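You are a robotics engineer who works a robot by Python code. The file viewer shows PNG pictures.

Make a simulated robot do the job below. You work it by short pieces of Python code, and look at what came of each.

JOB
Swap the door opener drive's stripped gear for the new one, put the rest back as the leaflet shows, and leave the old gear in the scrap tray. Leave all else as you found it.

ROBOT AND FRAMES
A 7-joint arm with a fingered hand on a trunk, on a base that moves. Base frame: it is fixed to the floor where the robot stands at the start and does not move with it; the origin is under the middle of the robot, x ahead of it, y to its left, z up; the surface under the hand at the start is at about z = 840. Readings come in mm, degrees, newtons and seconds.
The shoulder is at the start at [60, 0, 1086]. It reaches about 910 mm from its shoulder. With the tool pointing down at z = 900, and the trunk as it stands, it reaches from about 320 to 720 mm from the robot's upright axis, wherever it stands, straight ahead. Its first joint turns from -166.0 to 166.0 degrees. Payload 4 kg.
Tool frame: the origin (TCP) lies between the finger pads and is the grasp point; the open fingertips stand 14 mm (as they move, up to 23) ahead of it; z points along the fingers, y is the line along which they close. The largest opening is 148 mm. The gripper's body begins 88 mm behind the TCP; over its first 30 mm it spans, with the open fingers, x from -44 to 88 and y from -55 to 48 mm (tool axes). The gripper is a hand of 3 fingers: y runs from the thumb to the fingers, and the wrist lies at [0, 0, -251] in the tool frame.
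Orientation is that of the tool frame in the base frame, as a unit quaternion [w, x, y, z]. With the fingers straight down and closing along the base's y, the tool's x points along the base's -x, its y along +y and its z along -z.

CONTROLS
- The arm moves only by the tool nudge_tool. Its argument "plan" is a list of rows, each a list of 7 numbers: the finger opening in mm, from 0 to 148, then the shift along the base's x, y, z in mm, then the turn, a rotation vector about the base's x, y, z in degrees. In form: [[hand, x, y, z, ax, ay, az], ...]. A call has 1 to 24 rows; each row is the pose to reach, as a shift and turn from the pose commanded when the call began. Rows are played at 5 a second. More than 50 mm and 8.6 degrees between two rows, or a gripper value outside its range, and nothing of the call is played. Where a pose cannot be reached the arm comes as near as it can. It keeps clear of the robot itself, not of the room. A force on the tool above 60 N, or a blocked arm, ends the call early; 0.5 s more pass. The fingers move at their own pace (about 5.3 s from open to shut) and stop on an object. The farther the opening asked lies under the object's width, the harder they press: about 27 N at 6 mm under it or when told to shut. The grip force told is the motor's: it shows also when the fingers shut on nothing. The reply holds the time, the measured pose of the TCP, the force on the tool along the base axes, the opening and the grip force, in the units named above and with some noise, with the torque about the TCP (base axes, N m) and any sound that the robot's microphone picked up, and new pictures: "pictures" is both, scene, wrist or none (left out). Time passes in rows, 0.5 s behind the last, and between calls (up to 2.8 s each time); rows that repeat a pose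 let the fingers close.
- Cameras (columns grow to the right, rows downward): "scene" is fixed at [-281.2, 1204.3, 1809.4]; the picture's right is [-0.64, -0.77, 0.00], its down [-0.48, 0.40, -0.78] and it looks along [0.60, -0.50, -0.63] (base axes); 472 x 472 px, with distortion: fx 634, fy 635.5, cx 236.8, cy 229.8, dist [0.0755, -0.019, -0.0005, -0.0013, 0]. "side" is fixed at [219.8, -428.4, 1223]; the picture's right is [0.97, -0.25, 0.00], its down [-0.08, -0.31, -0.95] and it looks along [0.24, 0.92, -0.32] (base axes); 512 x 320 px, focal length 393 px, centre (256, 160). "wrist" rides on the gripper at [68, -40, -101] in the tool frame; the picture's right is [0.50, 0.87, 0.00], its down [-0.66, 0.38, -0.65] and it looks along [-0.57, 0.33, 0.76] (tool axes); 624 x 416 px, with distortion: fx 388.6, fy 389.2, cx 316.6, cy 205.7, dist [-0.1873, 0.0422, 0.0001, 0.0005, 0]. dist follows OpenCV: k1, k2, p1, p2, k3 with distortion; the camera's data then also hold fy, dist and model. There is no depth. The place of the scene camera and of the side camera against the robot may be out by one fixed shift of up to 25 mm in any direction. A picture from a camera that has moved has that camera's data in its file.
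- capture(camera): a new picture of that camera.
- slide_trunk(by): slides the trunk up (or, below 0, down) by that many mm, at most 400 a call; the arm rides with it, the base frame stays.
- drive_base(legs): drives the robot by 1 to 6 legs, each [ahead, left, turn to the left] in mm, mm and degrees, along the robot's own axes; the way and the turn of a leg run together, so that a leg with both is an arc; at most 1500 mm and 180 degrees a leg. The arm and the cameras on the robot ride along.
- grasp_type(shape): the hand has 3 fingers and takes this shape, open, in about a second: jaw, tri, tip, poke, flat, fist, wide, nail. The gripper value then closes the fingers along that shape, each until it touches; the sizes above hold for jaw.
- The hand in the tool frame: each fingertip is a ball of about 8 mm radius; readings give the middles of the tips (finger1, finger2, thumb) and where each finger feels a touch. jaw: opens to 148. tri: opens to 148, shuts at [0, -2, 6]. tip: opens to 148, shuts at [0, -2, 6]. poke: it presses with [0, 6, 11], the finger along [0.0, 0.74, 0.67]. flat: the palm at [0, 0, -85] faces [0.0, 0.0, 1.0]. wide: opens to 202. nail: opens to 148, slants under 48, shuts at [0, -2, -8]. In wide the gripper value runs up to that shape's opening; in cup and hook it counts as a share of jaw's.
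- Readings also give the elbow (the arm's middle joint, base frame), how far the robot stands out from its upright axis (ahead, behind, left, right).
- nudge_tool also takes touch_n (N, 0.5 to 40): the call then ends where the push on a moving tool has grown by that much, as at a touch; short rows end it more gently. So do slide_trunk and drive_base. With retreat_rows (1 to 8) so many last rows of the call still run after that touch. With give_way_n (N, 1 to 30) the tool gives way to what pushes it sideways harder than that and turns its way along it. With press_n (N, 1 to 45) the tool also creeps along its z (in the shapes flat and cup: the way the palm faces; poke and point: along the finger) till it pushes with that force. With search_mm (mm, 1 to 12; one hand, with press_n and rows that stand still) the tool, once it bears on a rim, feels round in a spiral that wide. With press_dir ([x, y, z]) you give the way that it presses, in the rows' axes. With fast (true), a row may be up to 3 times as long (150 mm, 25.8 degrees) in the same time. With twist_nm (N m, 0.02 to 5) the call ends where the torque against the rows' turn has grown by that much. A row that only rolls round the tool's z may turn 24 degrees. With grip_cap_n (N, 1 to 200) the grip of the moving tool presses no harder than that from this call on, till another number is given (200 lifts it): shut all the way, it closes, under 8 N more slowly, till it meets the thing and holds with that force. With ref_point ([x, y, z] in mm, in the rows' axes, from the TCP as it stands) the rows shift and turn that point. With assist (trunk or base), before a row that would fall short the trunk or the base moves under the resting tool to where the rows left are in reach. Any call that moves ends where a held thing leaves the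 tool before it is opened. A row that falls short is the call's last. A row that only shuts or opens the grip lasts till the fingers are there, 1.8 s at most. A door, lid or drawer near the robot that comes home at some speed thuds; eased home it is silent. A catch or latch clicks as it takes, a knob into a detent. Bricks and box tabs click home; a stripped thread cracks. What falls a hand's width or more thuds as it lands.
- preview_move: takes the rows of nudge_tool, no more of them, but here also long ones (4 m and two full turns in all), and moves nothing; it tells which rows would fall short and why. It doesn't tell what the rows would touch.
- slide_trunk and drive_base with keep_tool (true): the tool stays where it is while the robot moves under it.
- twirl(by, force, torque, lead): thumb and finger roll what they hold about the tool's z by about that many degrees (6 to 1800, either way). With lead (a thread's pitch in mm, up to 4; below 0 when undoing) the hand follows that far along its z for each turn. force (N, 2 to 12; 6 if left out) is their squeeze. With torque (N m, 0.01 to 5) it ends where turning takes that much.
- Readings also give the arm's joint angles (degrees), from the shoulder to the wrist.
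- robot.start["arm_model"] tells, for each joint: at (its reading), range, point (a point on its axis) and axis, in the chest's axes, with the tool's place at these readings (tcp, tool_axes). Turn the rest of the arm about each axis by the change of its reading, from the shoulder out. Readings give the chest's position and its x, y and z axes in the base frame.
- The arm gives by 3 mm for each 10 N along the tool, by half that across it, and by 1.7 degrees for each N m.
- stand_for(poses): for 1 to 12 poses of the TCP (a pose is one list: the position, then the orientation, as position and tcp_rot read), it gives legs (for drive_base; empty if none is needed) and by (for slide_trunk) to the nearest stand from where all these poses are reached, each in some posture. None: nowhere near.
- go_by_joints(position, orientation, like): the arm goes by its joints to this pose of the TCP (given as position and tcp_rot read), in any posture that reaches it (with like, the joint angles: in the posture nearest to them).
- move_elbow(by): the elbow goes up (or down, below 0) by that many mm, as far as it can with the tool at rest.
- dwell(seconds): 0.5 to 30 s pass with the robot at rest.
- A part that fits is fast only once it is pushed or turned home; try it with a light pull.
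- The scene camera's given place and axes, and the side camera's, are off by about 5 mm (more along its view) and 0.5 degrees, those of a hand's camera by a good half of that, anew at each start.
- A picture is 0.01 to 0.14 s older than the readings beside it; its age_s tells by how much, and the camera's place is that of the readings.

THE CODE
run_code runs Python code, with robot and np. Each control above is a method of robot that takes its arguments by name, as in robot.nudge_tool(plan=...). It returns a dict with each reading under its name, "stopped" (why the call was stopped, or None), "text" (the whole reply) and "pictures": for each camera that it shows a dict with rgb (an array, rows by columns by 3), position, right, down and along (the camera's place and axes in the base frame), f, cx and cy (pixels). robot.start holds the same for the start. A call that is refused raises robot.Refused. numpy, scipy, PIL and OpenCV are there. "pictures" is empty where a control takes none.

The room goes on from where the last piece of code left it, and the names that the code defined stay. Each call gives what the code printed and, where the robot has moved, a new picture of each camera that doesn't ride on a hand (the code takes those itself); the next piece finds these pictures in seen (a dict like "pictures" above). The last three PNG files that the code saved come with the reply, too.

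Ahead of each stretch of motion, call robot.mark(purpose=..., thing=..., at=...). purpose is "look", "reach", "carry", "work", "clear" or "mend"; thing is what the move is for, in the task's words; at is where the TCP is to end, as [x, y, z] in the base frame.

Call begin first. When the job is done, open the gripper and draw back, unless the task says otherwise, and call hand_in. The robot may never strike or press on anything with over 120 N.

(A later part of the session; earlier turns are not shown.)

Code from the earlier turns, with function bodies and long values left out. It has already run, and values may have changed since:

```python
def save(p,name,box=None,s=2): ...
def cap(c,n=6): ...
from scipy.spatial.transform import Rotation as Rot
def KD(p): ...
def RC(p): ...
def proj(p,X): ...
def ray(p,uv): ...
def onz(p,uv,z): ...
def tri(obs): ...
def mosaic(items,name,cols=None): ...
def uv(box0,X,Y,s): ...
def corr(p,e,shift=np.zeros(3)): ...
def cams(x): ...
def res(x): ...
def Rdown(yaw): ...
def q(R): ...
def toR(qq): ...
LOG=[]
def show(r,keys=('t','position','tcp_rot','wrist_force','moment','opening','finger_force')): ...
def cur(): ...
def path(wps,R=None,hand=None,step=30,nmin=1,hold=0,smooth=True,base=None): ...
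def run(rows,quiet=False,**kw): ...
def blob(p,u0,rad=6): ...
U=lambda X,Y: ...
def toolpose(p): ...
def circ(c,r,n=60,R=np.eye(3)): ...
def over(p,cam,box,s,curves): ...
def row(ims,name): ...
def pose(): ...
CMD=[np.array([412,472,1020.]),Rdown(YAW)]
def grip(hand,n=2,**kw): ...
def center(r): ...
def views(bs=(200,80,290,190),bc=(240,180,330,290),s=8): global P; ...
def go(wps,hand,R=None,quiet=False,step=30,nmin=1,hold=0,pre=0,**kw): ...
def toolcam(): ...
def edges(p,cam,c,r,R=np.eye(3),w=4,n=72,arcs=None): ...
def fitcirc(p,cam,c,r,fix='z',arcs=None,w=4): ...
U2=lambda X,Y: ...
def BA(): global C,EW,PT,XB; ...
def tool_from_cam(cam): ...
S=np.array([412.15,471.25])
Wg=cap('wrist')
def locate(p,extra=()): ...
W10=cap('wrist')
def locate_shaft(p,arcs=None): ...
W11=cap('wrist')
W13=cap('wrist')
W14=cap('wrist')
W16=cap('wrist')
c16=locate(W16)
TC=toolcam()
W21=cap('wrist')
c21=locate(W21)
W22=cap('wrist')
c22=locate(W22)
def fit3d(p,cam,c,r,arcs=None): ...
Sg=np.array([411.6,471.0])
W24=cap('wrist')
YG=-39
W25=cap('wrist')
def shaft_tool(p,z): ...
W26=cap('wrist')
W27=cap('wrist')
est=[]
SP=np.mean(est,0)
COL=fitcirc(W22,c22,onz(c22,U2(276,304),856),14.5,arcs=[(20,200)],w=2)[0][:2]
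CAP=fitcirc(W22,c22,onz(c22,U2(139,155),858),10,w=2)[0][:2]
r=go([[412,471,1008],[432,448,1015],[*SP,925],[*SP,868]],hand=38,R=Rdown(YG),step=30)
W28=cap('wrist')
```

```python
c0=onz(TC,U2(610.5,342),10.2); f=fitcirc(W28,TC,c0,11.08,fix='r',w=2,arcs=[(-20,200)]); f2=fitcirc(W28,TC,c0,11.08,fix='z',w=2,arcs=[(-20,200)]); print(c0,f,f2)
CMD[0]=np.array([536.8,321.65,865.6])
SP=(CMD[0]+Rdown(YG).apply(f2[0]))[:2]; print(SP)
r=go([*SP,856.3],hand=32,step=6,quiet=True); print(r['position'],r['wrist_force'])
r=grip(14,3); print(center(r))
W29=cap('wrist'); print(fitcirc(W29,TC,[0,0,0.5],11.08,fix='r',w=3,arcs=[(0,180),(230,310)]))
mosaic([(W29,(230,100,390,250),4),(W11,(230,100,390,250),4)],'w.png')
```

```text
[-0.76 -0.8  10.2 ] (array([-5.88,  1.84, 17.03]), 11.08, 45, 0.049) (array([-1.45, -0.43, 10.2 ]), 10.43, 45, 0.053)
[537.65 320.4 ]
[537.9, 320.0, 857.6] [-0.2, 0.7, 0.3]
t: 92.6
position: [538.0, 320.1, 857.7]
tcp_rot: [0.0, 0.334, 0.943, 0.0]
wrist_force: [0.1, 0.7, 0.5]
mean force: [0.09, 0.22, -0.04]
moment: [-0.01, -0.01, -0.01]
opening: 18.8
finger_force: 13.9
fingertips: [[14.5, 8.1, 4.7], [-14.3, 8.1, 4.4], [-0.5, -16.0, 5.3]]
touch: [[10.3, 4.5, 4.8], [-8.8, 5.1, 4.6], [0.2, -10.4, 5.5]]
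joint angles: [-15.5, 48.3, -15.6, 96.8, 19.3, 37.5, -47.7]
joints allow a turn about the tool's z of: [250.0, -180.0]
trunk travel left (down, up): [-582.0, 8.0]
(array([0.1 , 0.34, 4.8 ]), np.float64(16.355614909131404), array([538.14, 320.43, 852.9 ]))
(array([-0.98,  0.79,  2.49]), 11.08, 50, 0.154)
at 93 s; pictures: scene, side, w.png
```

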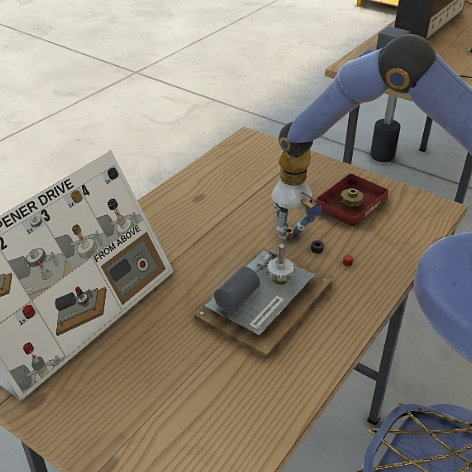

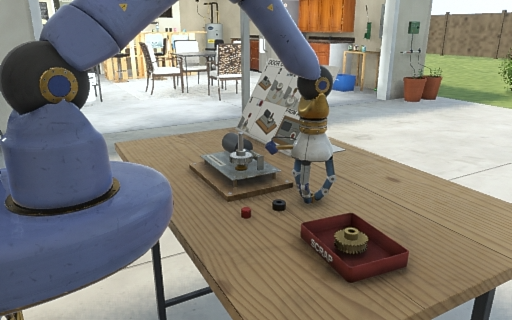

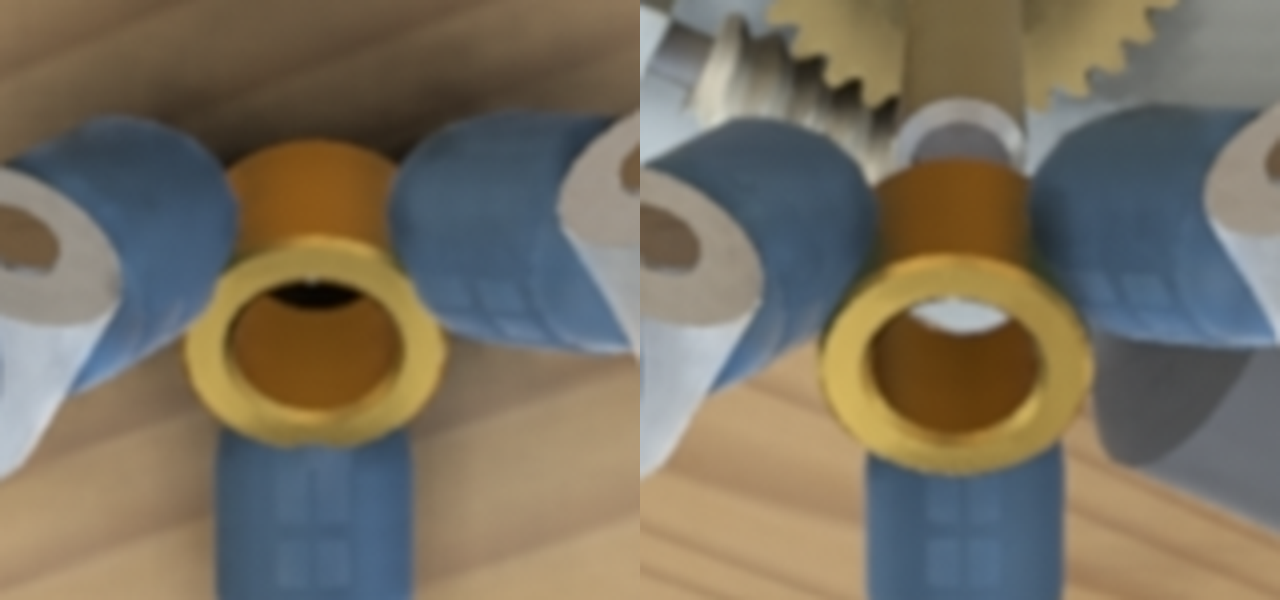

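```python
CMD[0]=np.array([537.9,320.2,857.6])
robot.mark(purpose='carry',thing='brass spacer',at=[*S,944.5])
r=go([[537,321,915],[435,445,1012],[*S,1012],[*S,1004]],hand=14,step=30); print(center(r))
W30=cap('wrist'); c30=corr(W30,EW); print(pose()[0])
print('shaft',fitcirc(W30,c30,[*S,972.2],6.39,fix='both',arcs=[(200,340)],w=4))
for k in ['s1','s3']:
    u=proj(c30,PT[k])[0]; b=blob(W30,u,9); print(k,u,onz(c30,b,PT[k][2])-PT[k])
print('spacer',fitcirc(W30,TC,[0,0,1.8],11.08,fix='both',w=3,arcs=[(0,180),(230,310)]),fitcirc(W30,TC,[0,0,17],11.08,fix='both',w=3,arcs=[(225,315)]))
save(W30,'w.png',s=2)
row([over(W30,c30,(260,90,360,230),7,[circ([*S,972.2],6.39),circ([*S,927.5],12.08)]),over(W30,TC,(260,90,360,230),7,[circ([0,0,1.8],11.08),circ([0,0,17],11.08),circ([0,0,1004-972.2],6.39)])],'b.png')
```

```text
t: 95.6
position: [411.7, 472.5, 1003.8]
tcp_rot: [0.0, 0.334, 0.943, 0.0]
wrist_force: [0.6, 0.3, -0.7]
moment: [0.0, -0.05, -0.01]
opening: 19.2
finger_force: 15.8
fingertips: [[14.5, 8.1, 4.7], [-14.3, 8.1, 4.4], [-0.5, -16.0, 5.3]]
touch: [[9.8, 4.5, 4.8], [-9.2, 5.1, 5.2], [-0.2, -11.5, 5.3]]
joint angles: [-43.0, 27.7, -19.6, 102.9, 11.5, 51.3, -18.8]
joints allow a turn about the tool's z of: [230.0, -210.0]
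trunk travel left (down, up): [-582.0, 8.0]
(array([0.1 , 0.34, 4.8 ]), np.float64(16.355614909131404), array([411.84, 472.83, 999.  ]))
[ 413.63  471.92 1002.8 ]
shaft (array([413.67, 471.44, 972.2 ]), 6.39, 27, 0.05)
s1 [148.68  -2.03] [3.2  0.21 0.  ]
s3 [265.08 181.79] [ 1.48 -3.85  0.  ]
spacer (array([-0.7 ,  0.62,  1.8 ]), 11.08, 50, 0.114) (array([-0.55, -1.51, 17.  ]), 11.08, 14, 0.292)
at 96 s; pictures: scene, side, w.png, b.png
```

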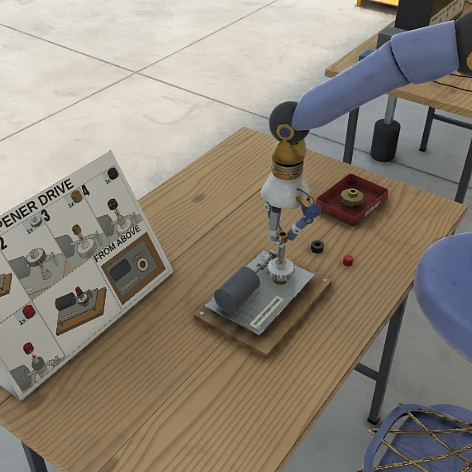

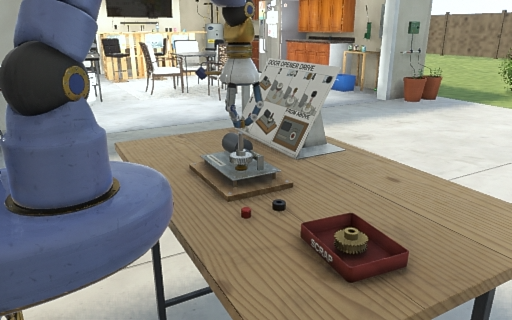

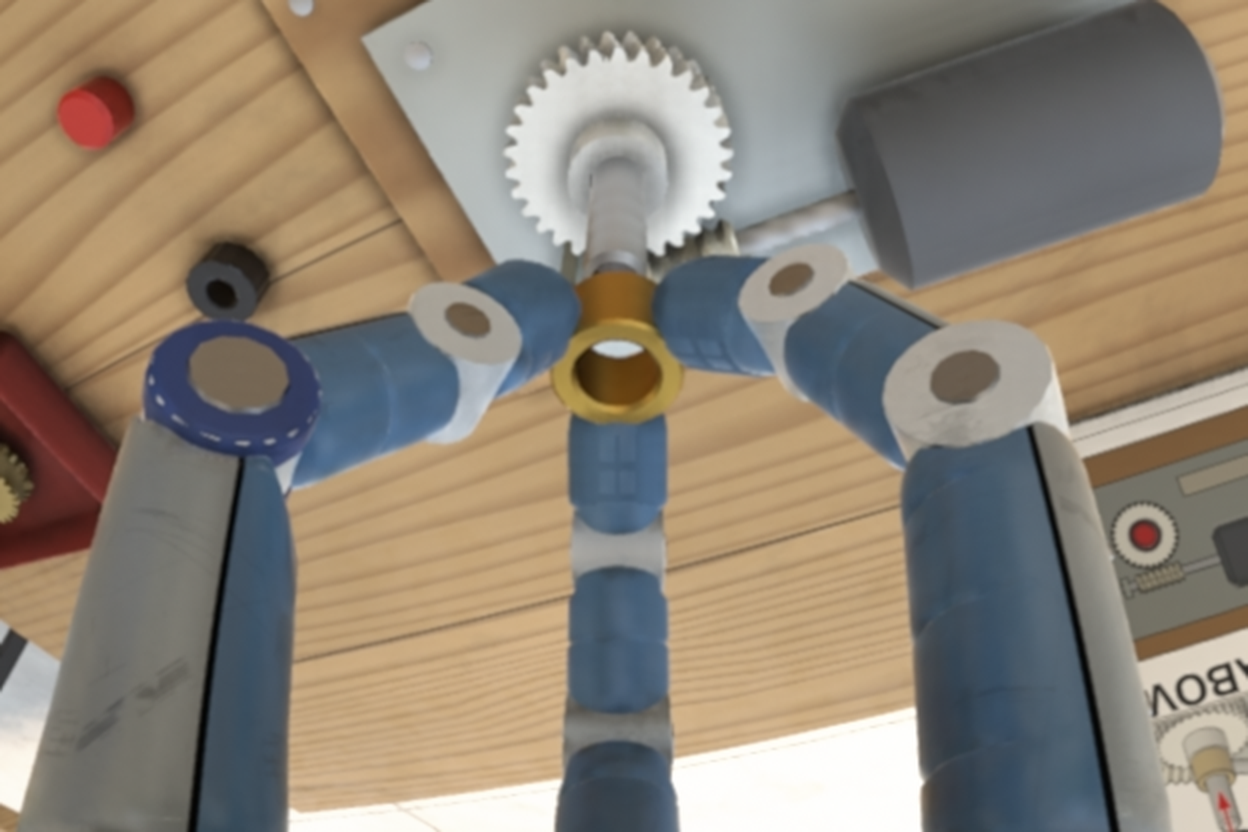

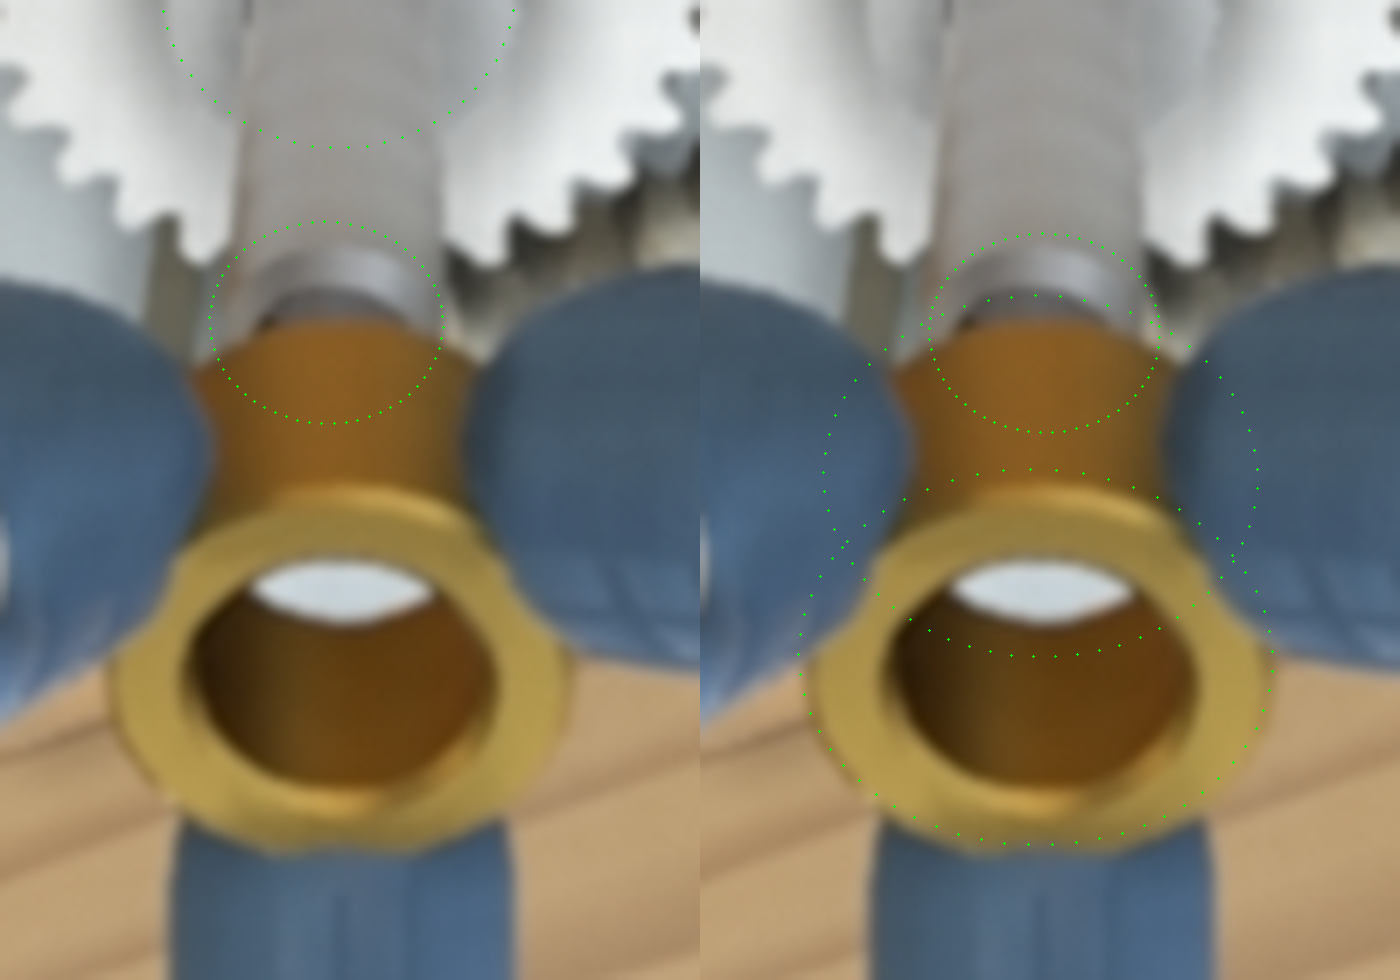

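```python
CMD[0]=np.array([411.9,471.75,1003.5]); Ss=np.array([411.7,471.2])
rows=path([[*Ss,997],[*Ss,941]],hand=14,step=6,base=tuple(CMD))
r=run(rows,touch_n=4); CMD[0]=np.array([*Ss,r['position'][2]-.3*r['wrist_force'][2] if r['stopped'] else 941]); print(CMD[0])
W31=cap('wrist'); save(W31,'w.png',s=2); views()
```

```text
t: 99.5
position: [410.5, 471.8, 942.9]
tcp_rot: [0.0, 0.334, 0.943, 0.0]
wrist_force: [0.4, -0.7, 1.0]
moment: [0.02, 0.03, 0.0]
opening: 19.9
finger_force: 22.8
fingertips: [[13.3, 8.2, 4.8], [-13.8, 7.6, 4.6], [-0.4, -14.7, 4.7]]
touch: [[10.3, 5.7, 4.6], [-8.9, 5.4, 4.4], [-0.4, -10.4, 4.4]]
joint angles: [-41.0, 33.6, -17.1, 105.5, 13.9, 42.9, -20.7]
joints allow a turn about the tool's z of: [230.0, -210.0]
trunk travel left (down, up): [-581.0, 9.0]
stopped in row 15: the force on the tool changed by as much as was asked; the commanded pose now lies on the row's line, as far along as the tool got
[411.7 471.2 942.6]
at 100 s; pictures: scene, side, w.png, a.png
```

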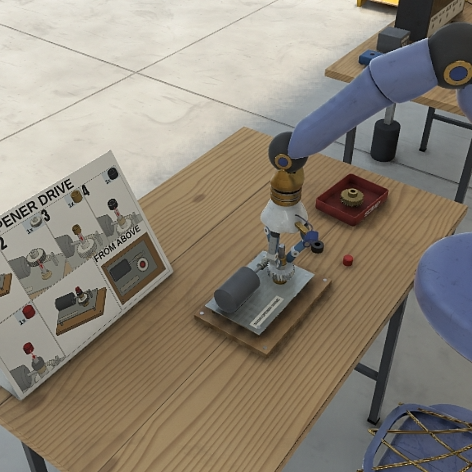

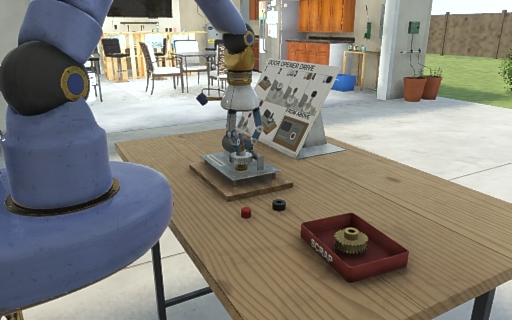

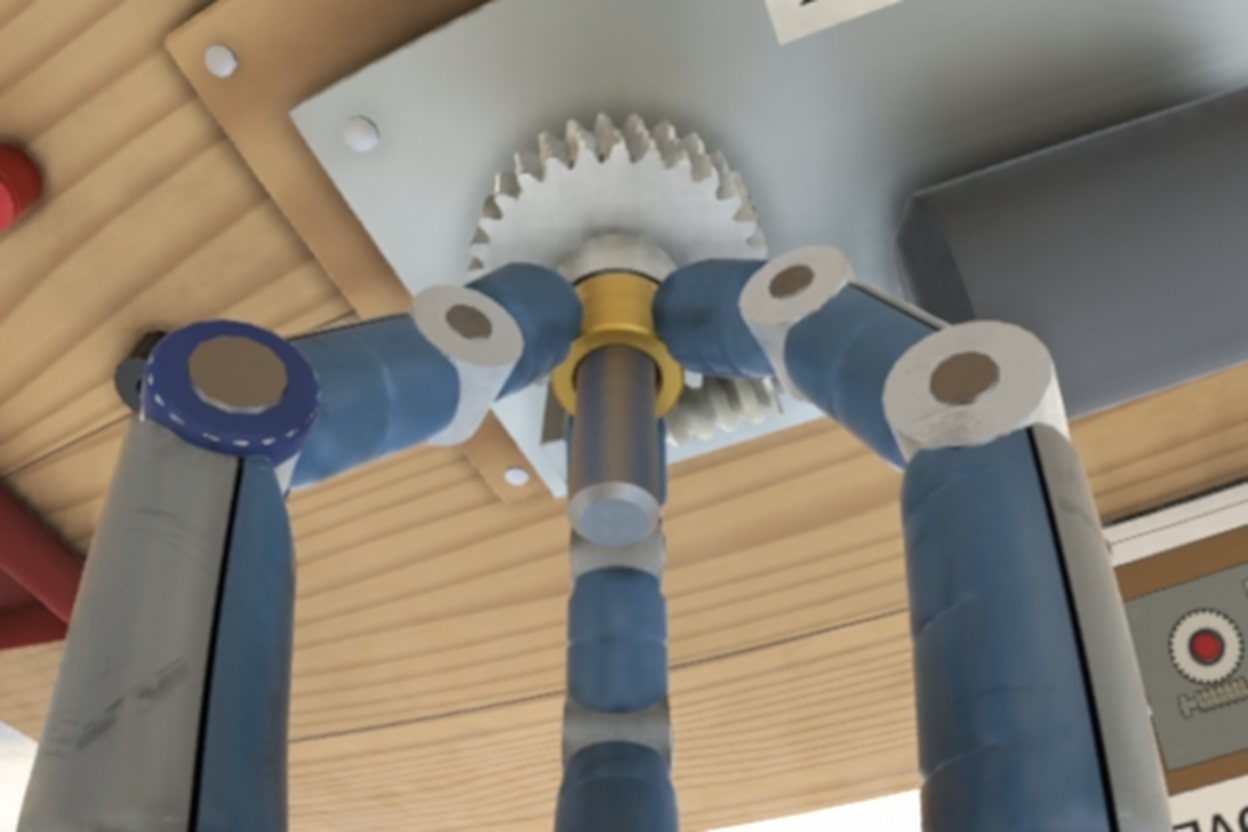

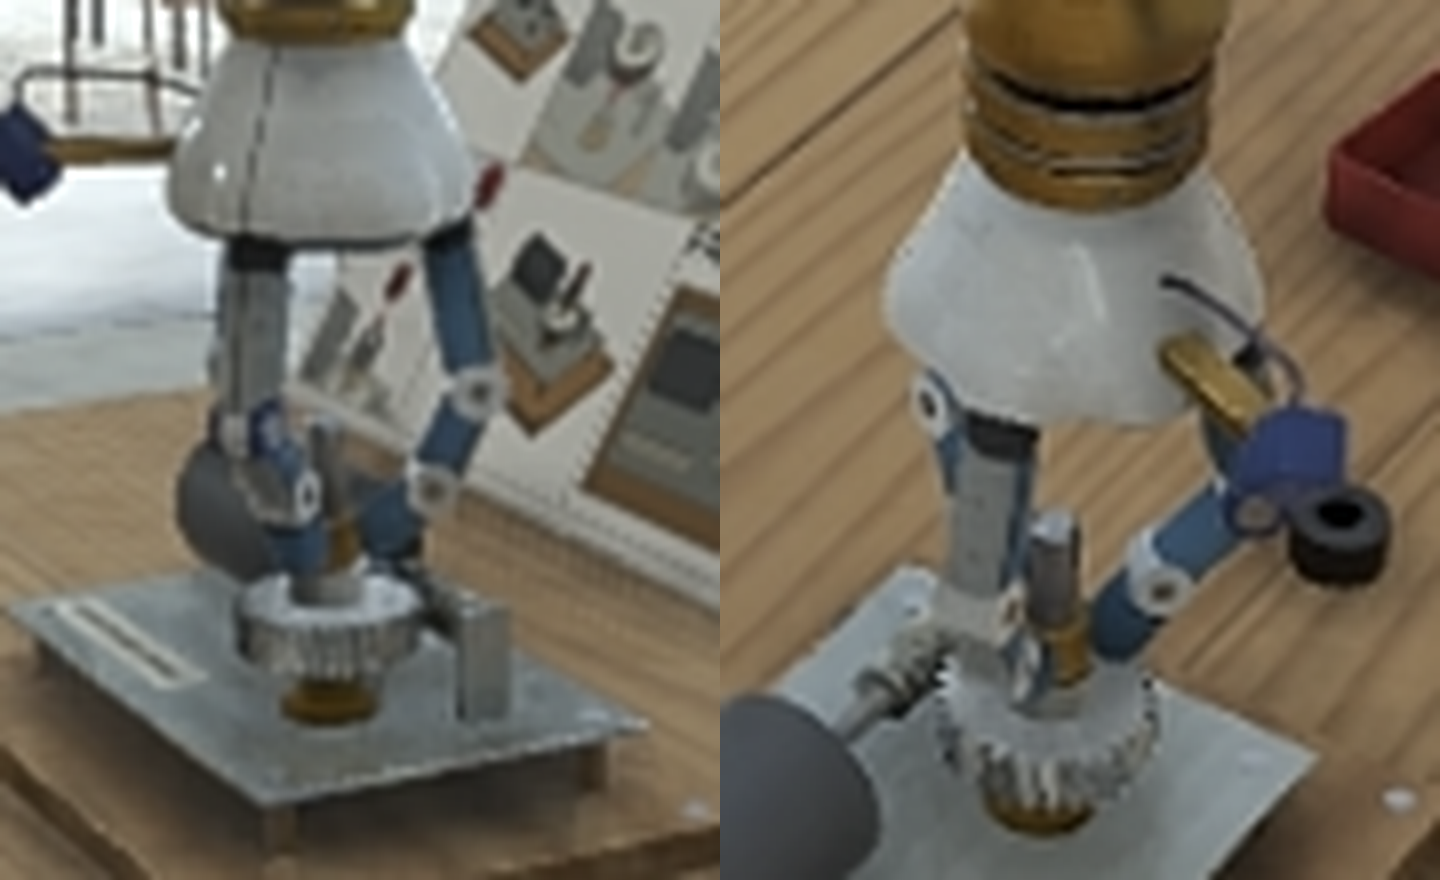

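```python
def release(hand=40):
    r=grip(hand,2,quiet=True)
    if r.get('touch') and any(t is not None for t in r['touch']): r=grip(hand,1,quiet=True)
    print(r['opening'],r['fingertips'],r.get('touch')); return r
robot.mark(purpose='clear',thing='brass spacer',at=[*Ss,943])
r=release(42)
W32=cap('wrist'); a=shaft_tool(W32,-29); b=fitcirc(W32,TC,[0,0,0.5],11.08,fix='r',arcs=[(140,400)],w=3); print(a,b)
print('before',shaft_tool(W10,-31),fitcirc(W10,TC,[-1.5,.6,-1],11.08,fix='r',arcs=[(140,400)],w=3))
CMD[0]=np.array([411.2,471.5,942.8])
robot.mark(purpose='reach',thing='black collar',at=[*COL,856])
r=go([[411.5,471.3,1008],[420,440,1015],[*COL,925],[*COL,867]],hand=42,step=30)
W33=cap('wrist'); print(pose()[0])
mosaic([(W32,(200,50,420,300),3),(W33,(200,50,420,300),3)],'w.png')
```

```text
41.7 [[24.3, 14.0, 5.7], [-25.0, 15.4, 6.1], [0.7, -28.8, 6.5]] None
(array([ -1.5 ,   0.87, -28.25]), 6.39, 53, 0.031) (array([-1.49,  0.91,  1.58]), 11.08, 54, 0.051)
before (array([ -2.02,   0.92, -30.33]), 6.39, 53, 0.035) (array([-2.01,  0.83, -1.17]), 11.08, 55, 0.038)
t: 104.1
position: [456.4, 304.8, 866.8]
tcp_rot: [0.0, 0.334, 0.943, 0.0]
wrist_force: [0.7, -0.8, -0.1]
moment: [-0.05, 0.03, 0.0]
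opening: 41.8
finger_force: 0.0
fingertips: [[24.3, 14.0, 5.7], [-25.0, 15.4, 6.1], [0.7, -28.8, 6.5]]
joint angles: [-17.4, 38.4, -14.3, 116.1, 19.3, 27.7, -48.2]
joints allow a turn about the tool's z of: [260.0, -190.0]
trunk travel left (down, up): [-581.0, 9.0]
[458.29 304.88 866.6 ]
at 104 s; pictures: scene, side, w.png
```

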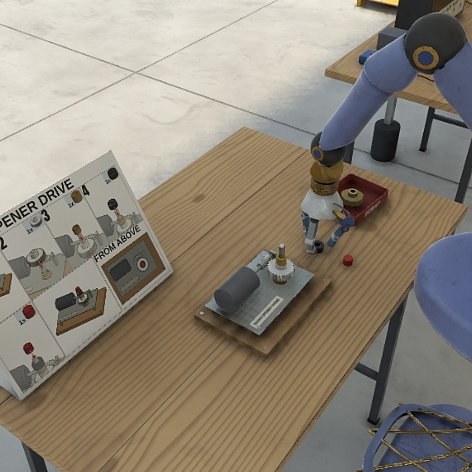

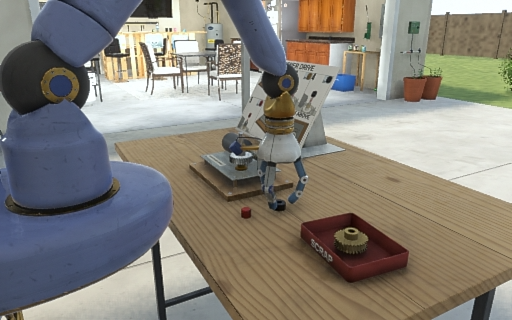

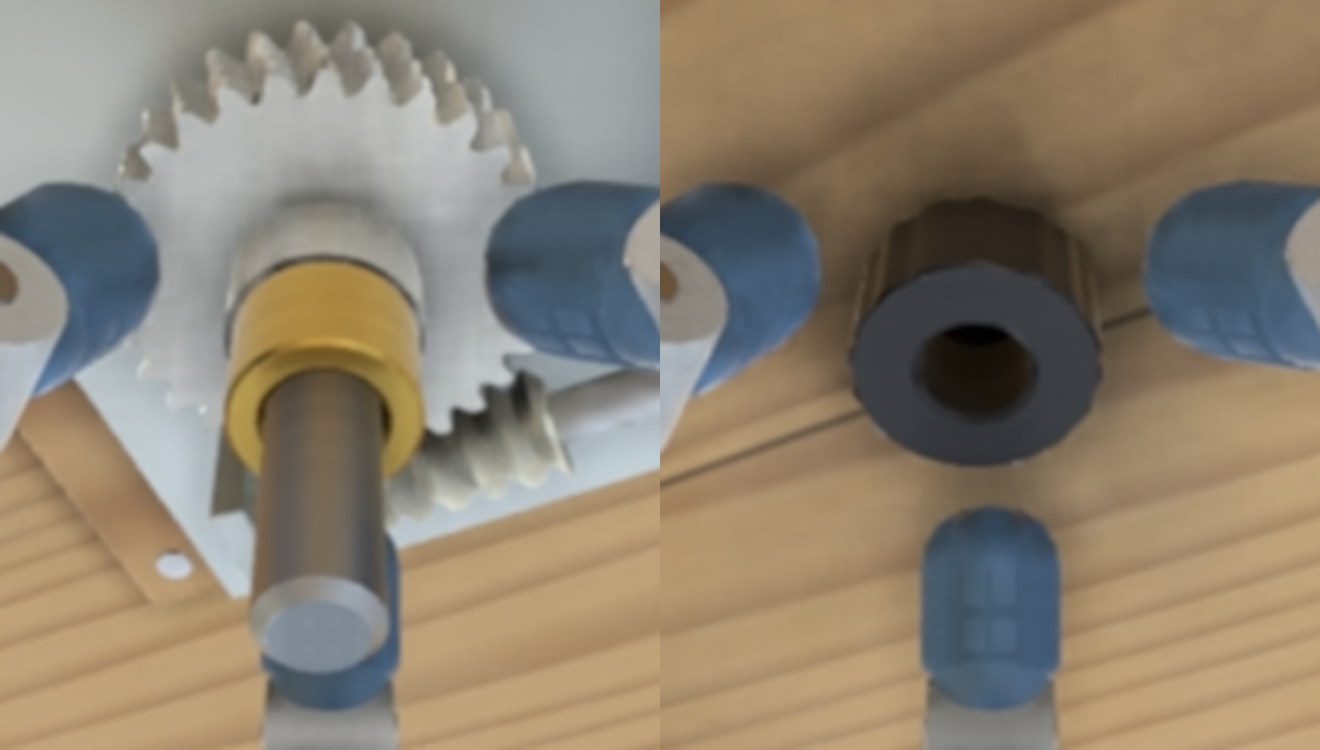

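```python
c0=onz(TC,uv((200,50),317,364,3),10.7); f2=fitcirc(W33,TC,c0,14.6,fix='z',w=2,arcs=[(-20,200)]); print(c0,f2)
CMD[0]=np.array([457.4,304.9,866.7])
COL=(CMD[0]+Rdown(YG).apply(f2[0]))[:2]; print(COL)
assert np.linalg.norm(COL-CMD[0][:2])<4
r=go([*COL,855.8],hand=38,step=6,quiet=True); print(r['position'],r['wrist_force'])
r=grip(21,3); print(center(r))
W34=cap('wrist')
assert r.get('touch') and all(t is not None for t in r['touch'])
CMD[0]=(np.array(r['position'])+LOG[-2]['position']+pose()[0])/3
robot.mark(purpose='carry',thing='black collar',at=[*S,959])
r=go([[*COL,915],[420,440,1012],[*S,1012],[*S,1004]],hand=21,step=30); print(center(r))
W35=cap('wrist'); print(pose()[0]); zz=(pose()[0][2]+r['position'][2])/2
print('shaft',fitcirc(W35,TC,[0,0,zz-971.8],6.39,fix='both',arcs=[(215,325)],w=4))
print('spacer',fitcirc(W35,TC,[0,0,zz-942.3],11.08,fix='z',arcs=[(160,380)],w=3))
print('collar',fitcirc(W35,TC,[0,0,0],14.6,fix='z',w=3,arcs=[(-10,190)]))
mosaic([(W34,(230,50,390,250),4),(W35,(230,50,390,250),4)],'w.png')
```

```text
[-1.13 -0.44 10.7 ] (array([-2.07, -0.07, 10.7 ]), 14.64, 45, 0.103)
[458.97 303.54]
[459.7, 304.0, 857.0] [0.2, -0.8, 0.3]
t: 106.5
position: [459.6, 304.0, 857.0]
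tcp_rot: [0.0, 0.334, 0.943, 0.0]
wrist_force: [0.2, -0.4, 0.4]
mean force: [0.01, -0.4, 0.14]
moment: [-0.01, -0.02, -0.02]
opening: 26.5
finger_force: 18.1
fingertips: [[17.7, 9.3, 4.8], [-17.9, 9.9, 4.4], [0.4, -18.8, 5.4]]
touch: [[13.0, 8.1, 4.9], [-12.3, 7.1, 5.0], [0.0, -13.6, 4.7]]
joint angles: [-16.4, 40.0, -13.5, 115.6, 19.7, 26.5, -48.9]
joints allow a turn about the tool's z of: [260.0, -190.0]
trunk travel left (down, up): [-581.0, 9.0]
(array([-0.25,  0.97,  4.87]), np.float64(19.783322675301047), array([460.4 , 304.6 , 852.13]))
t: 109.8
position: [413.3, 470.5, 1002.8]
tcp_rot: [0.0, 0.334, 0.943, 0.0]
wrist_force: [0.1, 0.9, -0.4]
moment: [0.03, 0.01, 0.01]
opening: 26.4
finger_force: 17.6
fingertips: [[17.7, 9.3, 4.8], [-16.9, 9.8, 5.4], [0.4, -18.8, 5.4]]
touch: [[12.9, 7.7, 5.1], [-12.1, 6.6, 5.0], [0.2, -14.6, 5.1]]
joint angles: [-42.1, 27.6, -18.7, 102.9, 11.0, 51.2, -18.6]
joints allow a turn about the tool's z of: [230.0, -210.0]
trunk travel left (down, up): [-581.0, 9.0]
(array([0.27, 0.65, 5.2 ]), np.float64(19.455010219541474), array([413.5 , 471.18, 997.6 ]))
[ 413.41  470.27 1004.49]
shaft (array([-0.39,  1.89, 31.85]), 6.39, 17, 0.1)
spacer (array([ 0.54,  0.27, 61.35]), 11.01, 45, 0.106)
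collar (array([0.25, 1.11, 0.  ]), 14.69, 41, 0.085)
at 110 s; pictures: scene, side, w.png
```

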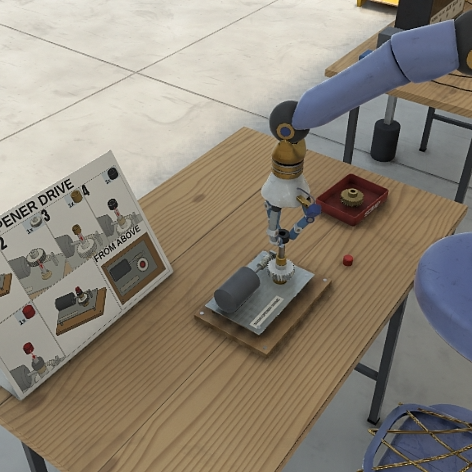

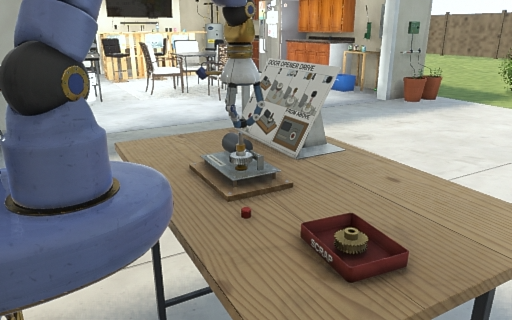

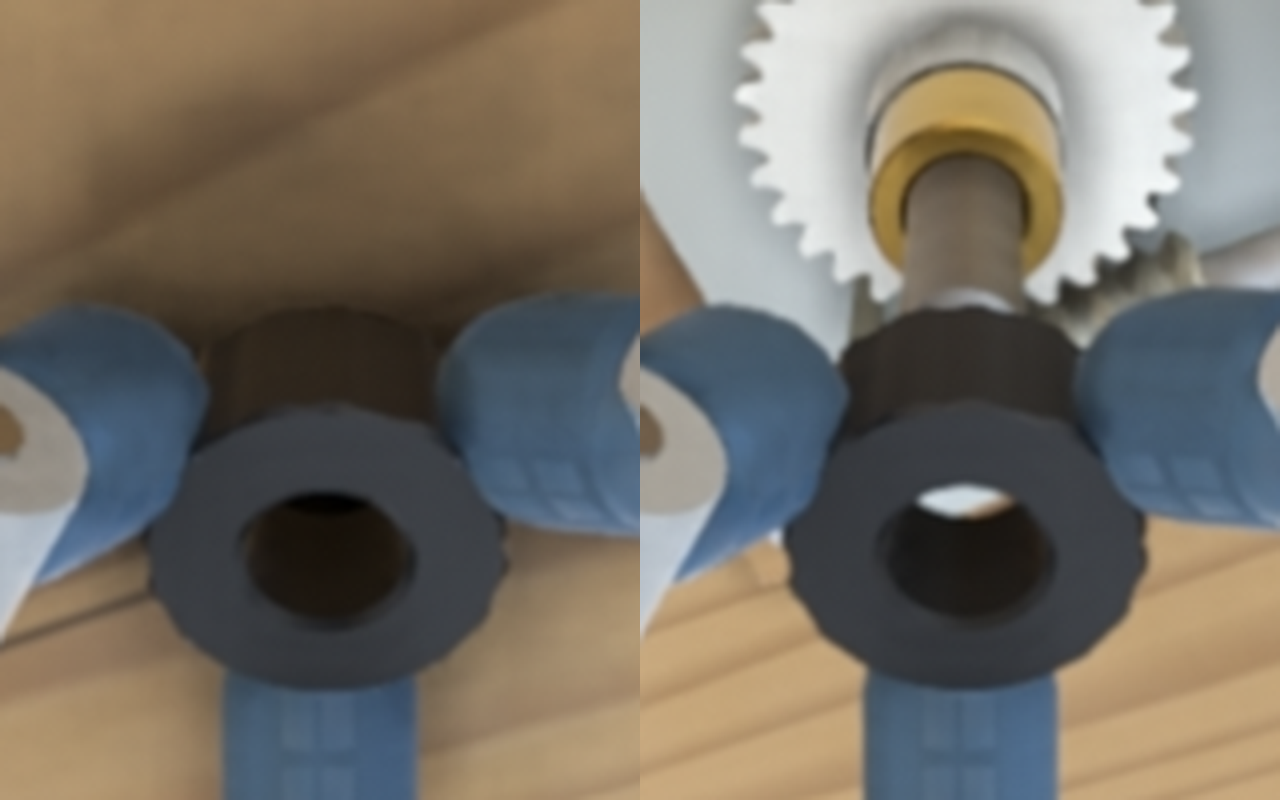

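```python
CMD[0]=np.array([412.6,470.7,1003.7]); Ss=CMD[0][:2]+[-.9,-.25]
rows=path([[*Ss,997],[*Ss,955]],hand=21,step=6,base=tuple(CMD))
r=run(rows,touch_n=5); CMD[0]=np.array([*Ss,r['position'][2]-.3*r['wrist_force'][2] if r['stopped'] else 955]); print(CMD[0])
W36=cap('wrist'); mosaic([(W36,(200,50,420,300),3),(Wg,(200,50,420,300),3)],'w.png'); views()
for p,z in [(W36,r['position'][2]),(Wg,957)]:
    print(shaft_tool(p,z-971.6),fitcirc(p,TC,[0,0,z-959],14.6,fix='r',w=3,arcs=[(-20,50),(130,200)]))
```

```text
t: 112.8
position: [411.2, 470.4, 957.9]
tcp_rot: [0.0, 0.334, 0.943, 0.0]
wrist_force: [0.3, -0.8, 1.0]
moment: [0.02, 0.01, -0.03]
opening: 27.0
finger_force: 22.4
fingertips: [[17.1, 10.2, 5.0], [-17.1, 9.4, 5.3], [0.4, -18.8, 5.4]]
touch: [[12.2, 8.2, 4.9], [-12.3, 7.1, 4.5], [0.8, -14.2, 4.6]]
joint angles: [-40.8, 31.9, -16.9, 105.0, 12.6, 44.9, -19.8]
joints allow a turn about the tool's z of: [230.0, -210.0]
trunk travel left (down, up): [-582.0, 8.0]
stopped in row 11: the force on the tool changed by as much as was asked; the commanded pose now lies on the row's line, as far along as the tool got
[411.7  470.45 957.6 ]
(array([ -0.07,   0.65, -13.32]), 6.39, 51, 0.033) (array([ 0.36,  0.91, -0.51]), 14.6, 33, 0.143)
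(array([ -0.59,   0.36, -14.76]), 6.39, 51, 0.034) (array([ 0.75, -0.28, -3.43]), 14.6, 33, 0.135)
at 113 s; pictures: scene, side, w.png, a.png
```

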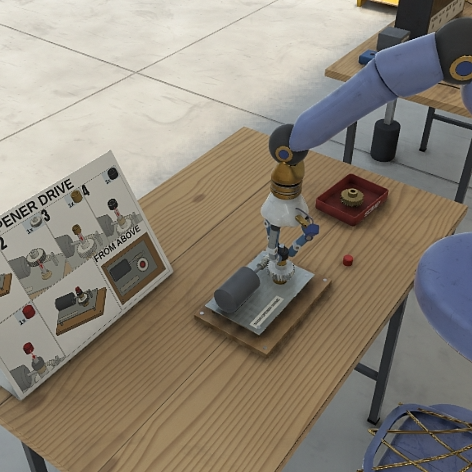

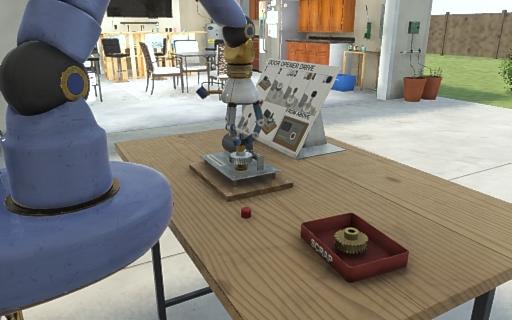

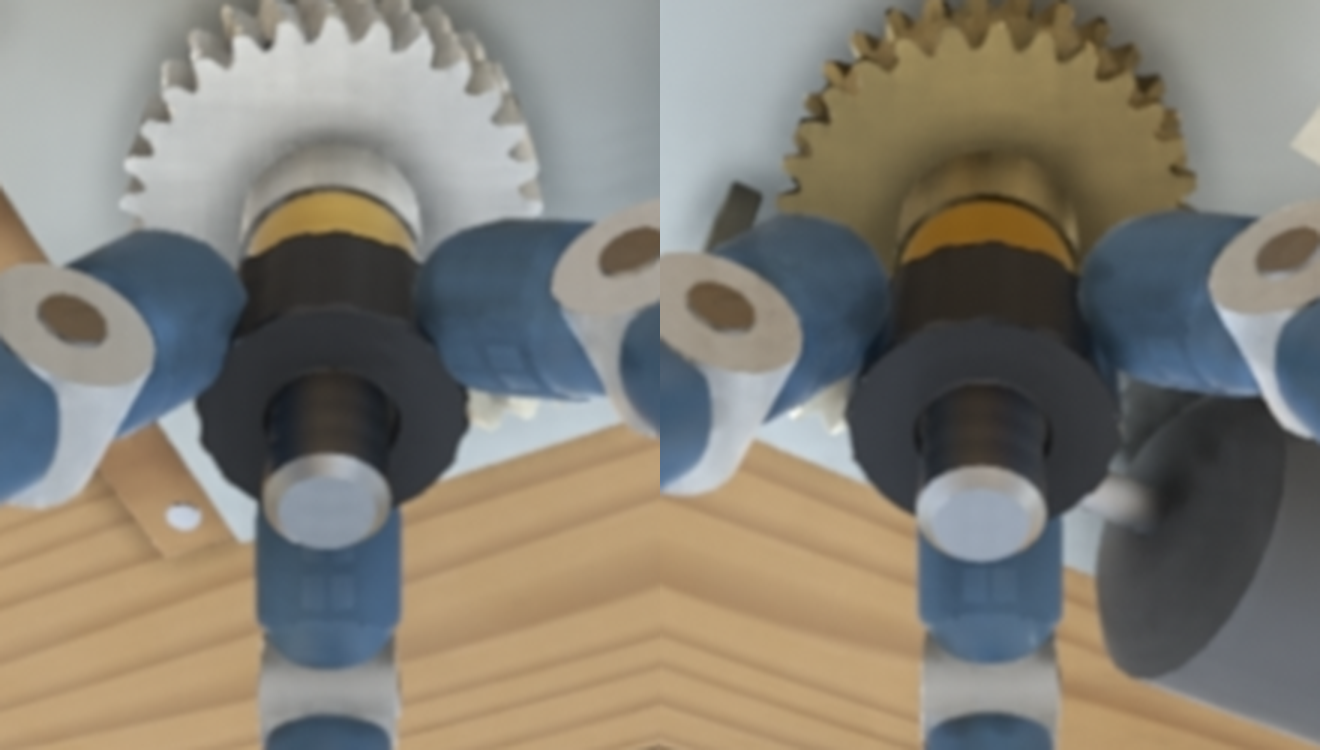

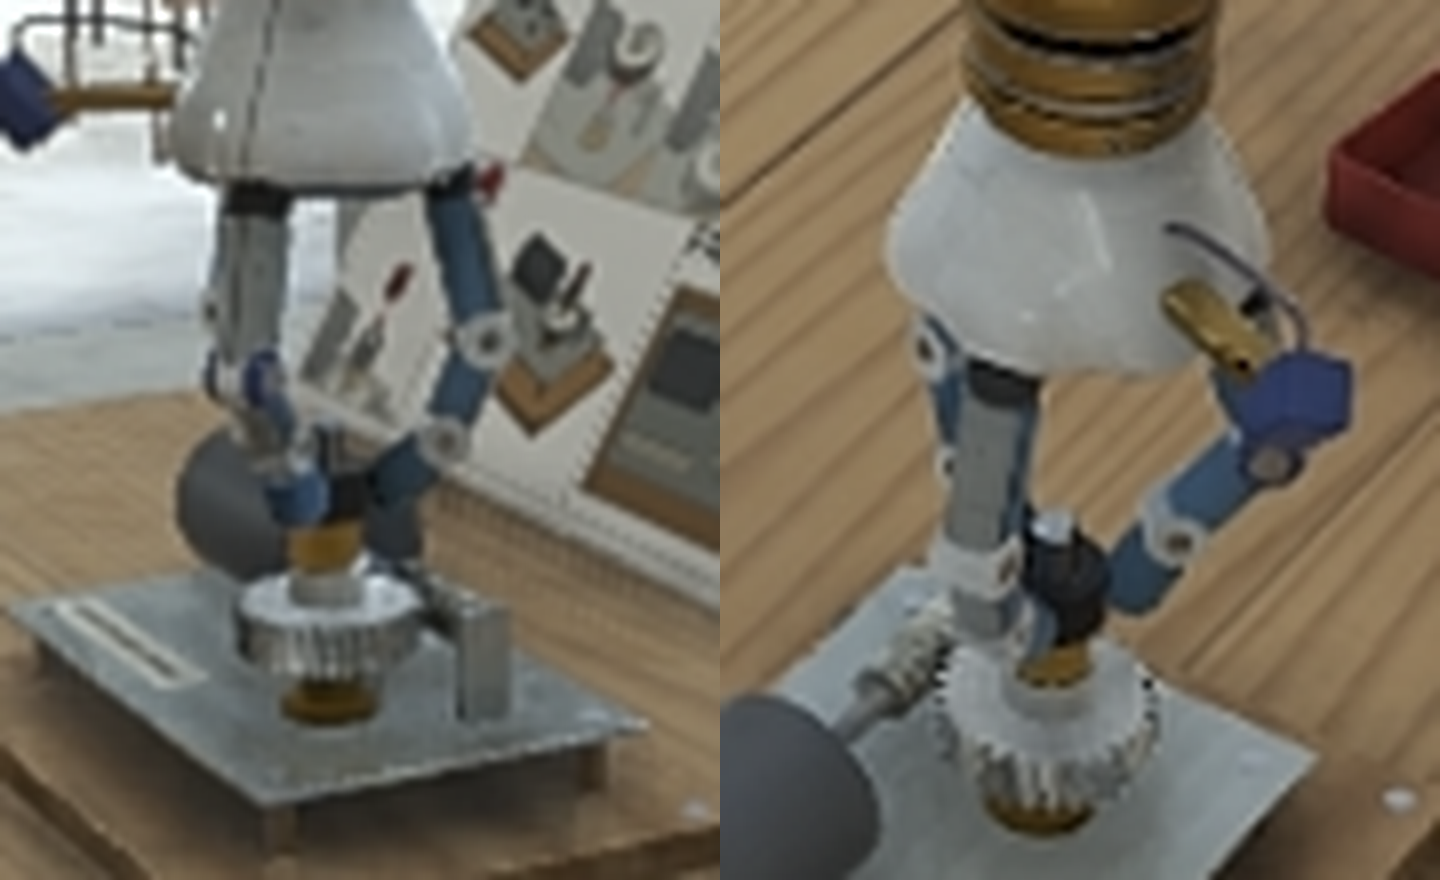

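```python
robot.mark(purpose='clear',thing='black collar',at=[*Ss,958])
r=release(42)
W37=cap('wrist')
CMD[0]=np.array([411.4,470.5,957.8]); CAP=np.array([381.8,288.8])
wp=[[411.5,470.6,1008],[408,440,1015],[*CAP,925],[*CAP,869]]
t=robot.preview_move(plan=path(wp,hand=42,base=tuple(CMD)))['text']; print(t)
assert t.startswith('every')
robot.mark(purpose='reach',thing='red cap',at=[*CAP,857])
r=go(wp,hand=42,step=30)
W38=cap('wrist'); print(pose()[0])
mosaic([(W37,(200,50,420,300),3),(W38,(200,50,420,300),3)],'w.png')
```

```text
42.5 [[24.6, 14.5, 5.9], [-25.4, 15.0, 5.0], [0.4, -28.7, 5.6]] None
every row is in reach
fingertips at the last pose, as now bent (base frame): [[371.0, 316.0, 863.0], [410.0, 285.0, 864.0], [363.0, 267.0, 863.0]]
t: 117.3
position: [384.1, 289.4, 868.2]
tcp_rot: [0.0, 0.334, 0.943, 0.0]
wrist_force: [-1.0, 0.4, 0.5]
moment: [0.01, -0.04, 0.01]
opening: 42.5
finger_force: 0.1
fingertips: [[24.6, 14.5, 5.9], [-25.4, 15.0, 5.0], [0.4, -28.7, 5.6]]
joint angles: [-17.0, 31.3, -11.0, 132.0, 18.7, 18.0, -47.4]
joints allow a turn about the tool's z of: [270.0, -200.0]
trunk travel left (down, up): [-582.0, 8.0]
[382.28 288.58 867.16]
at 117 s; pictures: scene, side, w.png
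```

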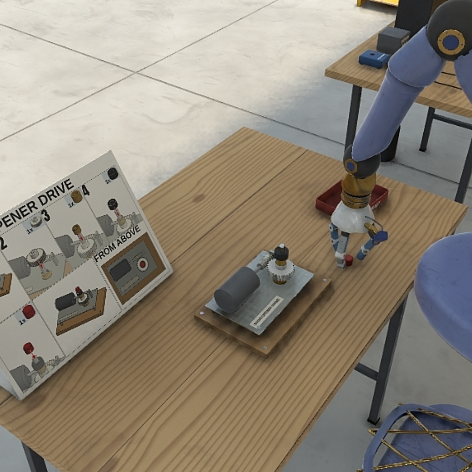

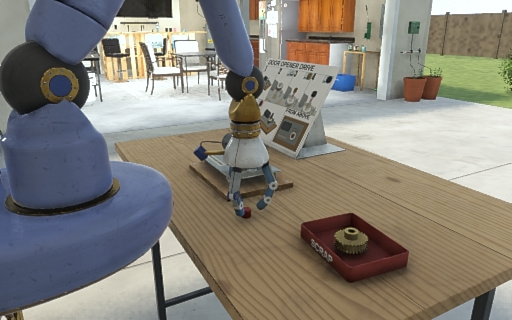

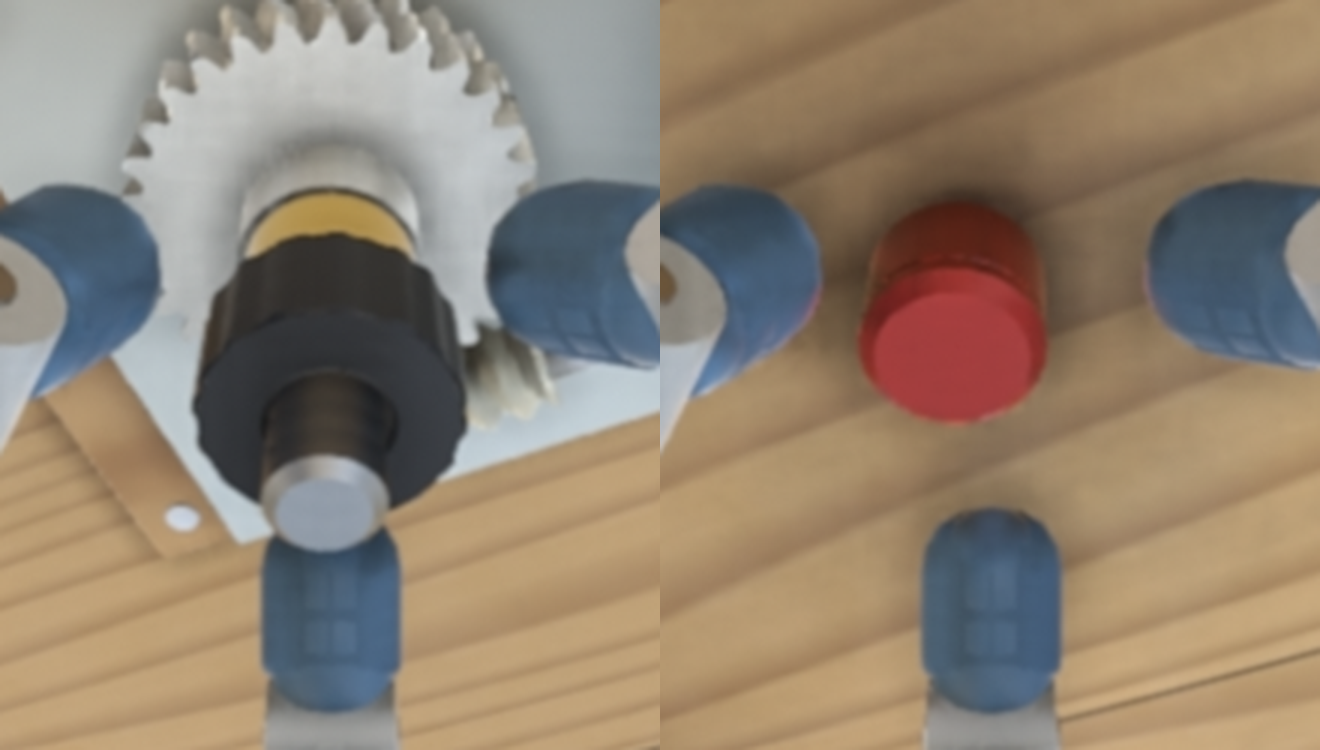

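```python
c0=onz(TC,uv((200,50),293,353,3),10.2); f2=fitcirc(W38,TC,c0+[0,0,1.6],11,fix='z',w=2,arcs=[(-15,50),(130,195)]); print(c0,f2)
CMD[0]=np.array([383.0,289,867.7])
CAP=(CMD[0]+Rdown(YG).apply((c0+f2[0])/2))[:2]; print(CAP)
assert np.linalg.norm(CAP-CMD[0][:2])<6
r=go([*CAP,855],hand=32,step=6,quiet=True); print(r['position'],r['wrist_force'])
r=grip(11,4); print(center(r))
W39=cap('wrist')
assert r.get('touch') and all(t is not None for t in r['touch'])
CMD[0]=(np.array(r['position'])+LOG[-2]['position']+pose()[0])/3; zg=CMD[0][2]; print(CMD[0])
robot.mark(purpose='carry',thing='red cap',at=[*S,975])
r=go([[*CAP,915],[408,440,1012],[*S,1012],[*S,1004]],hand=11,step=30); print(center(r))
W40=cap('wrist'); print(pose()[0]); zz=(pose()[0][2]+r['position'][2])/2
print('shaft',fitcirc(W40,TC,[0,0,zz-971.6],6.39,fix='both',arcs=[(195,345)],w=4))
print('collar',fitcirc(W40,TC,[0,0,zz-958.7],14.6,fix='z',arcs=[(160,200),(340,380)],w=4))
print('cap',fitcirc(W40,TC,[0,0,zg-856],11,fix='z',w=3,arcs=[(-10,50),(130,190)]))
mosaic([(W39,(230,50,390,250),4),(W40,(230,50,390,250),4)],'w.png')
```

```text
[-0.83 -3.73 10.2 ] (array([-1.32, -3.54, 11.8 ]), 10.87, 29, 0.04)
[381.55 285.5 ]
[381.0, 284.2, 856.9] [-0.1, -0.6, 0.1]
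t: 120.0
position: [381.1, 284.1, 856.9]
tcp_rot: [0.0, 0.334, 0.943, 0.0]
wrist_force: [0.8, -0.6, 0.3]
mean force: [-0.03, -0.15, 0.26]
moment: [0.02, 0.01, 0.02]
opening: 18.1
finger_force: 18.6
fingertips: [[14.2, 7.8, 3.9], [-14.6, 8.3, 4.1], [0.3, -13.7, 5.3]]
touch: [[9.9, 5.9, 5.8], [-10.1, 5.9, 5.3], [0.4, -8.1, 4.8]]
joint angles: [-15.2, 33.0, -9.5, 132.3, 19.2, 15.9, -48.5]
joints allow a turn about the tool's z of: [270.0, -200.0]
trunk travel left (down, up): [-582.0, 8.0]
(array([-0.31,  1.94,  4.43]), np.float64(15.646891474261968), array([382.56, 285.41, 852.47]))
[381.55 284.45 856.97]
t: 123.0
position: [409.5, 472.2, 1004.5]
tcp_rot: [0.0, 0.334, 0.943, -0.001]
wrist_force: [0.4, -0.8, 0.4]
moment: [-0.02, 0.01, 0.03]
opening: 18.0
finger_force: 18.9
fingertips: [[14.2, 7.8, 3.9], [-14.6, 8.3, 4.1], [0.3, -13.7, 5.3]]
touch: [[9.9, 5.0, 5.3], [-9.6, 5.6, 5.6], [0.1, -8.5, 5.4]]
joint angles: [-42.7, 27.4, -19.0, 103.2, 11.0, 51.3, -18.3]
joints allow a turn about the tool's z of: [230.0, -210.0]
trunk travel left (down, up): [-582.0, 8.0]
(array([-0.31,  1.94,  4.43]), np.float64(15.646891474261968), array([ 410.95,  473.5 , 1000.06]))
[ 411.03  471.61 1004.47]
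shaft (array([-1.65, -1.64, 32.89]), 6.39, 26, 0.307)
collar (array([-0.23,  0.71, 45.79]), 14.56, 18, 0.101)
cap (array([-0.84,  2.26,  0.97]), 10.97, 28, 0.071)
at 123 s; pictures: scene, side, w.png
```

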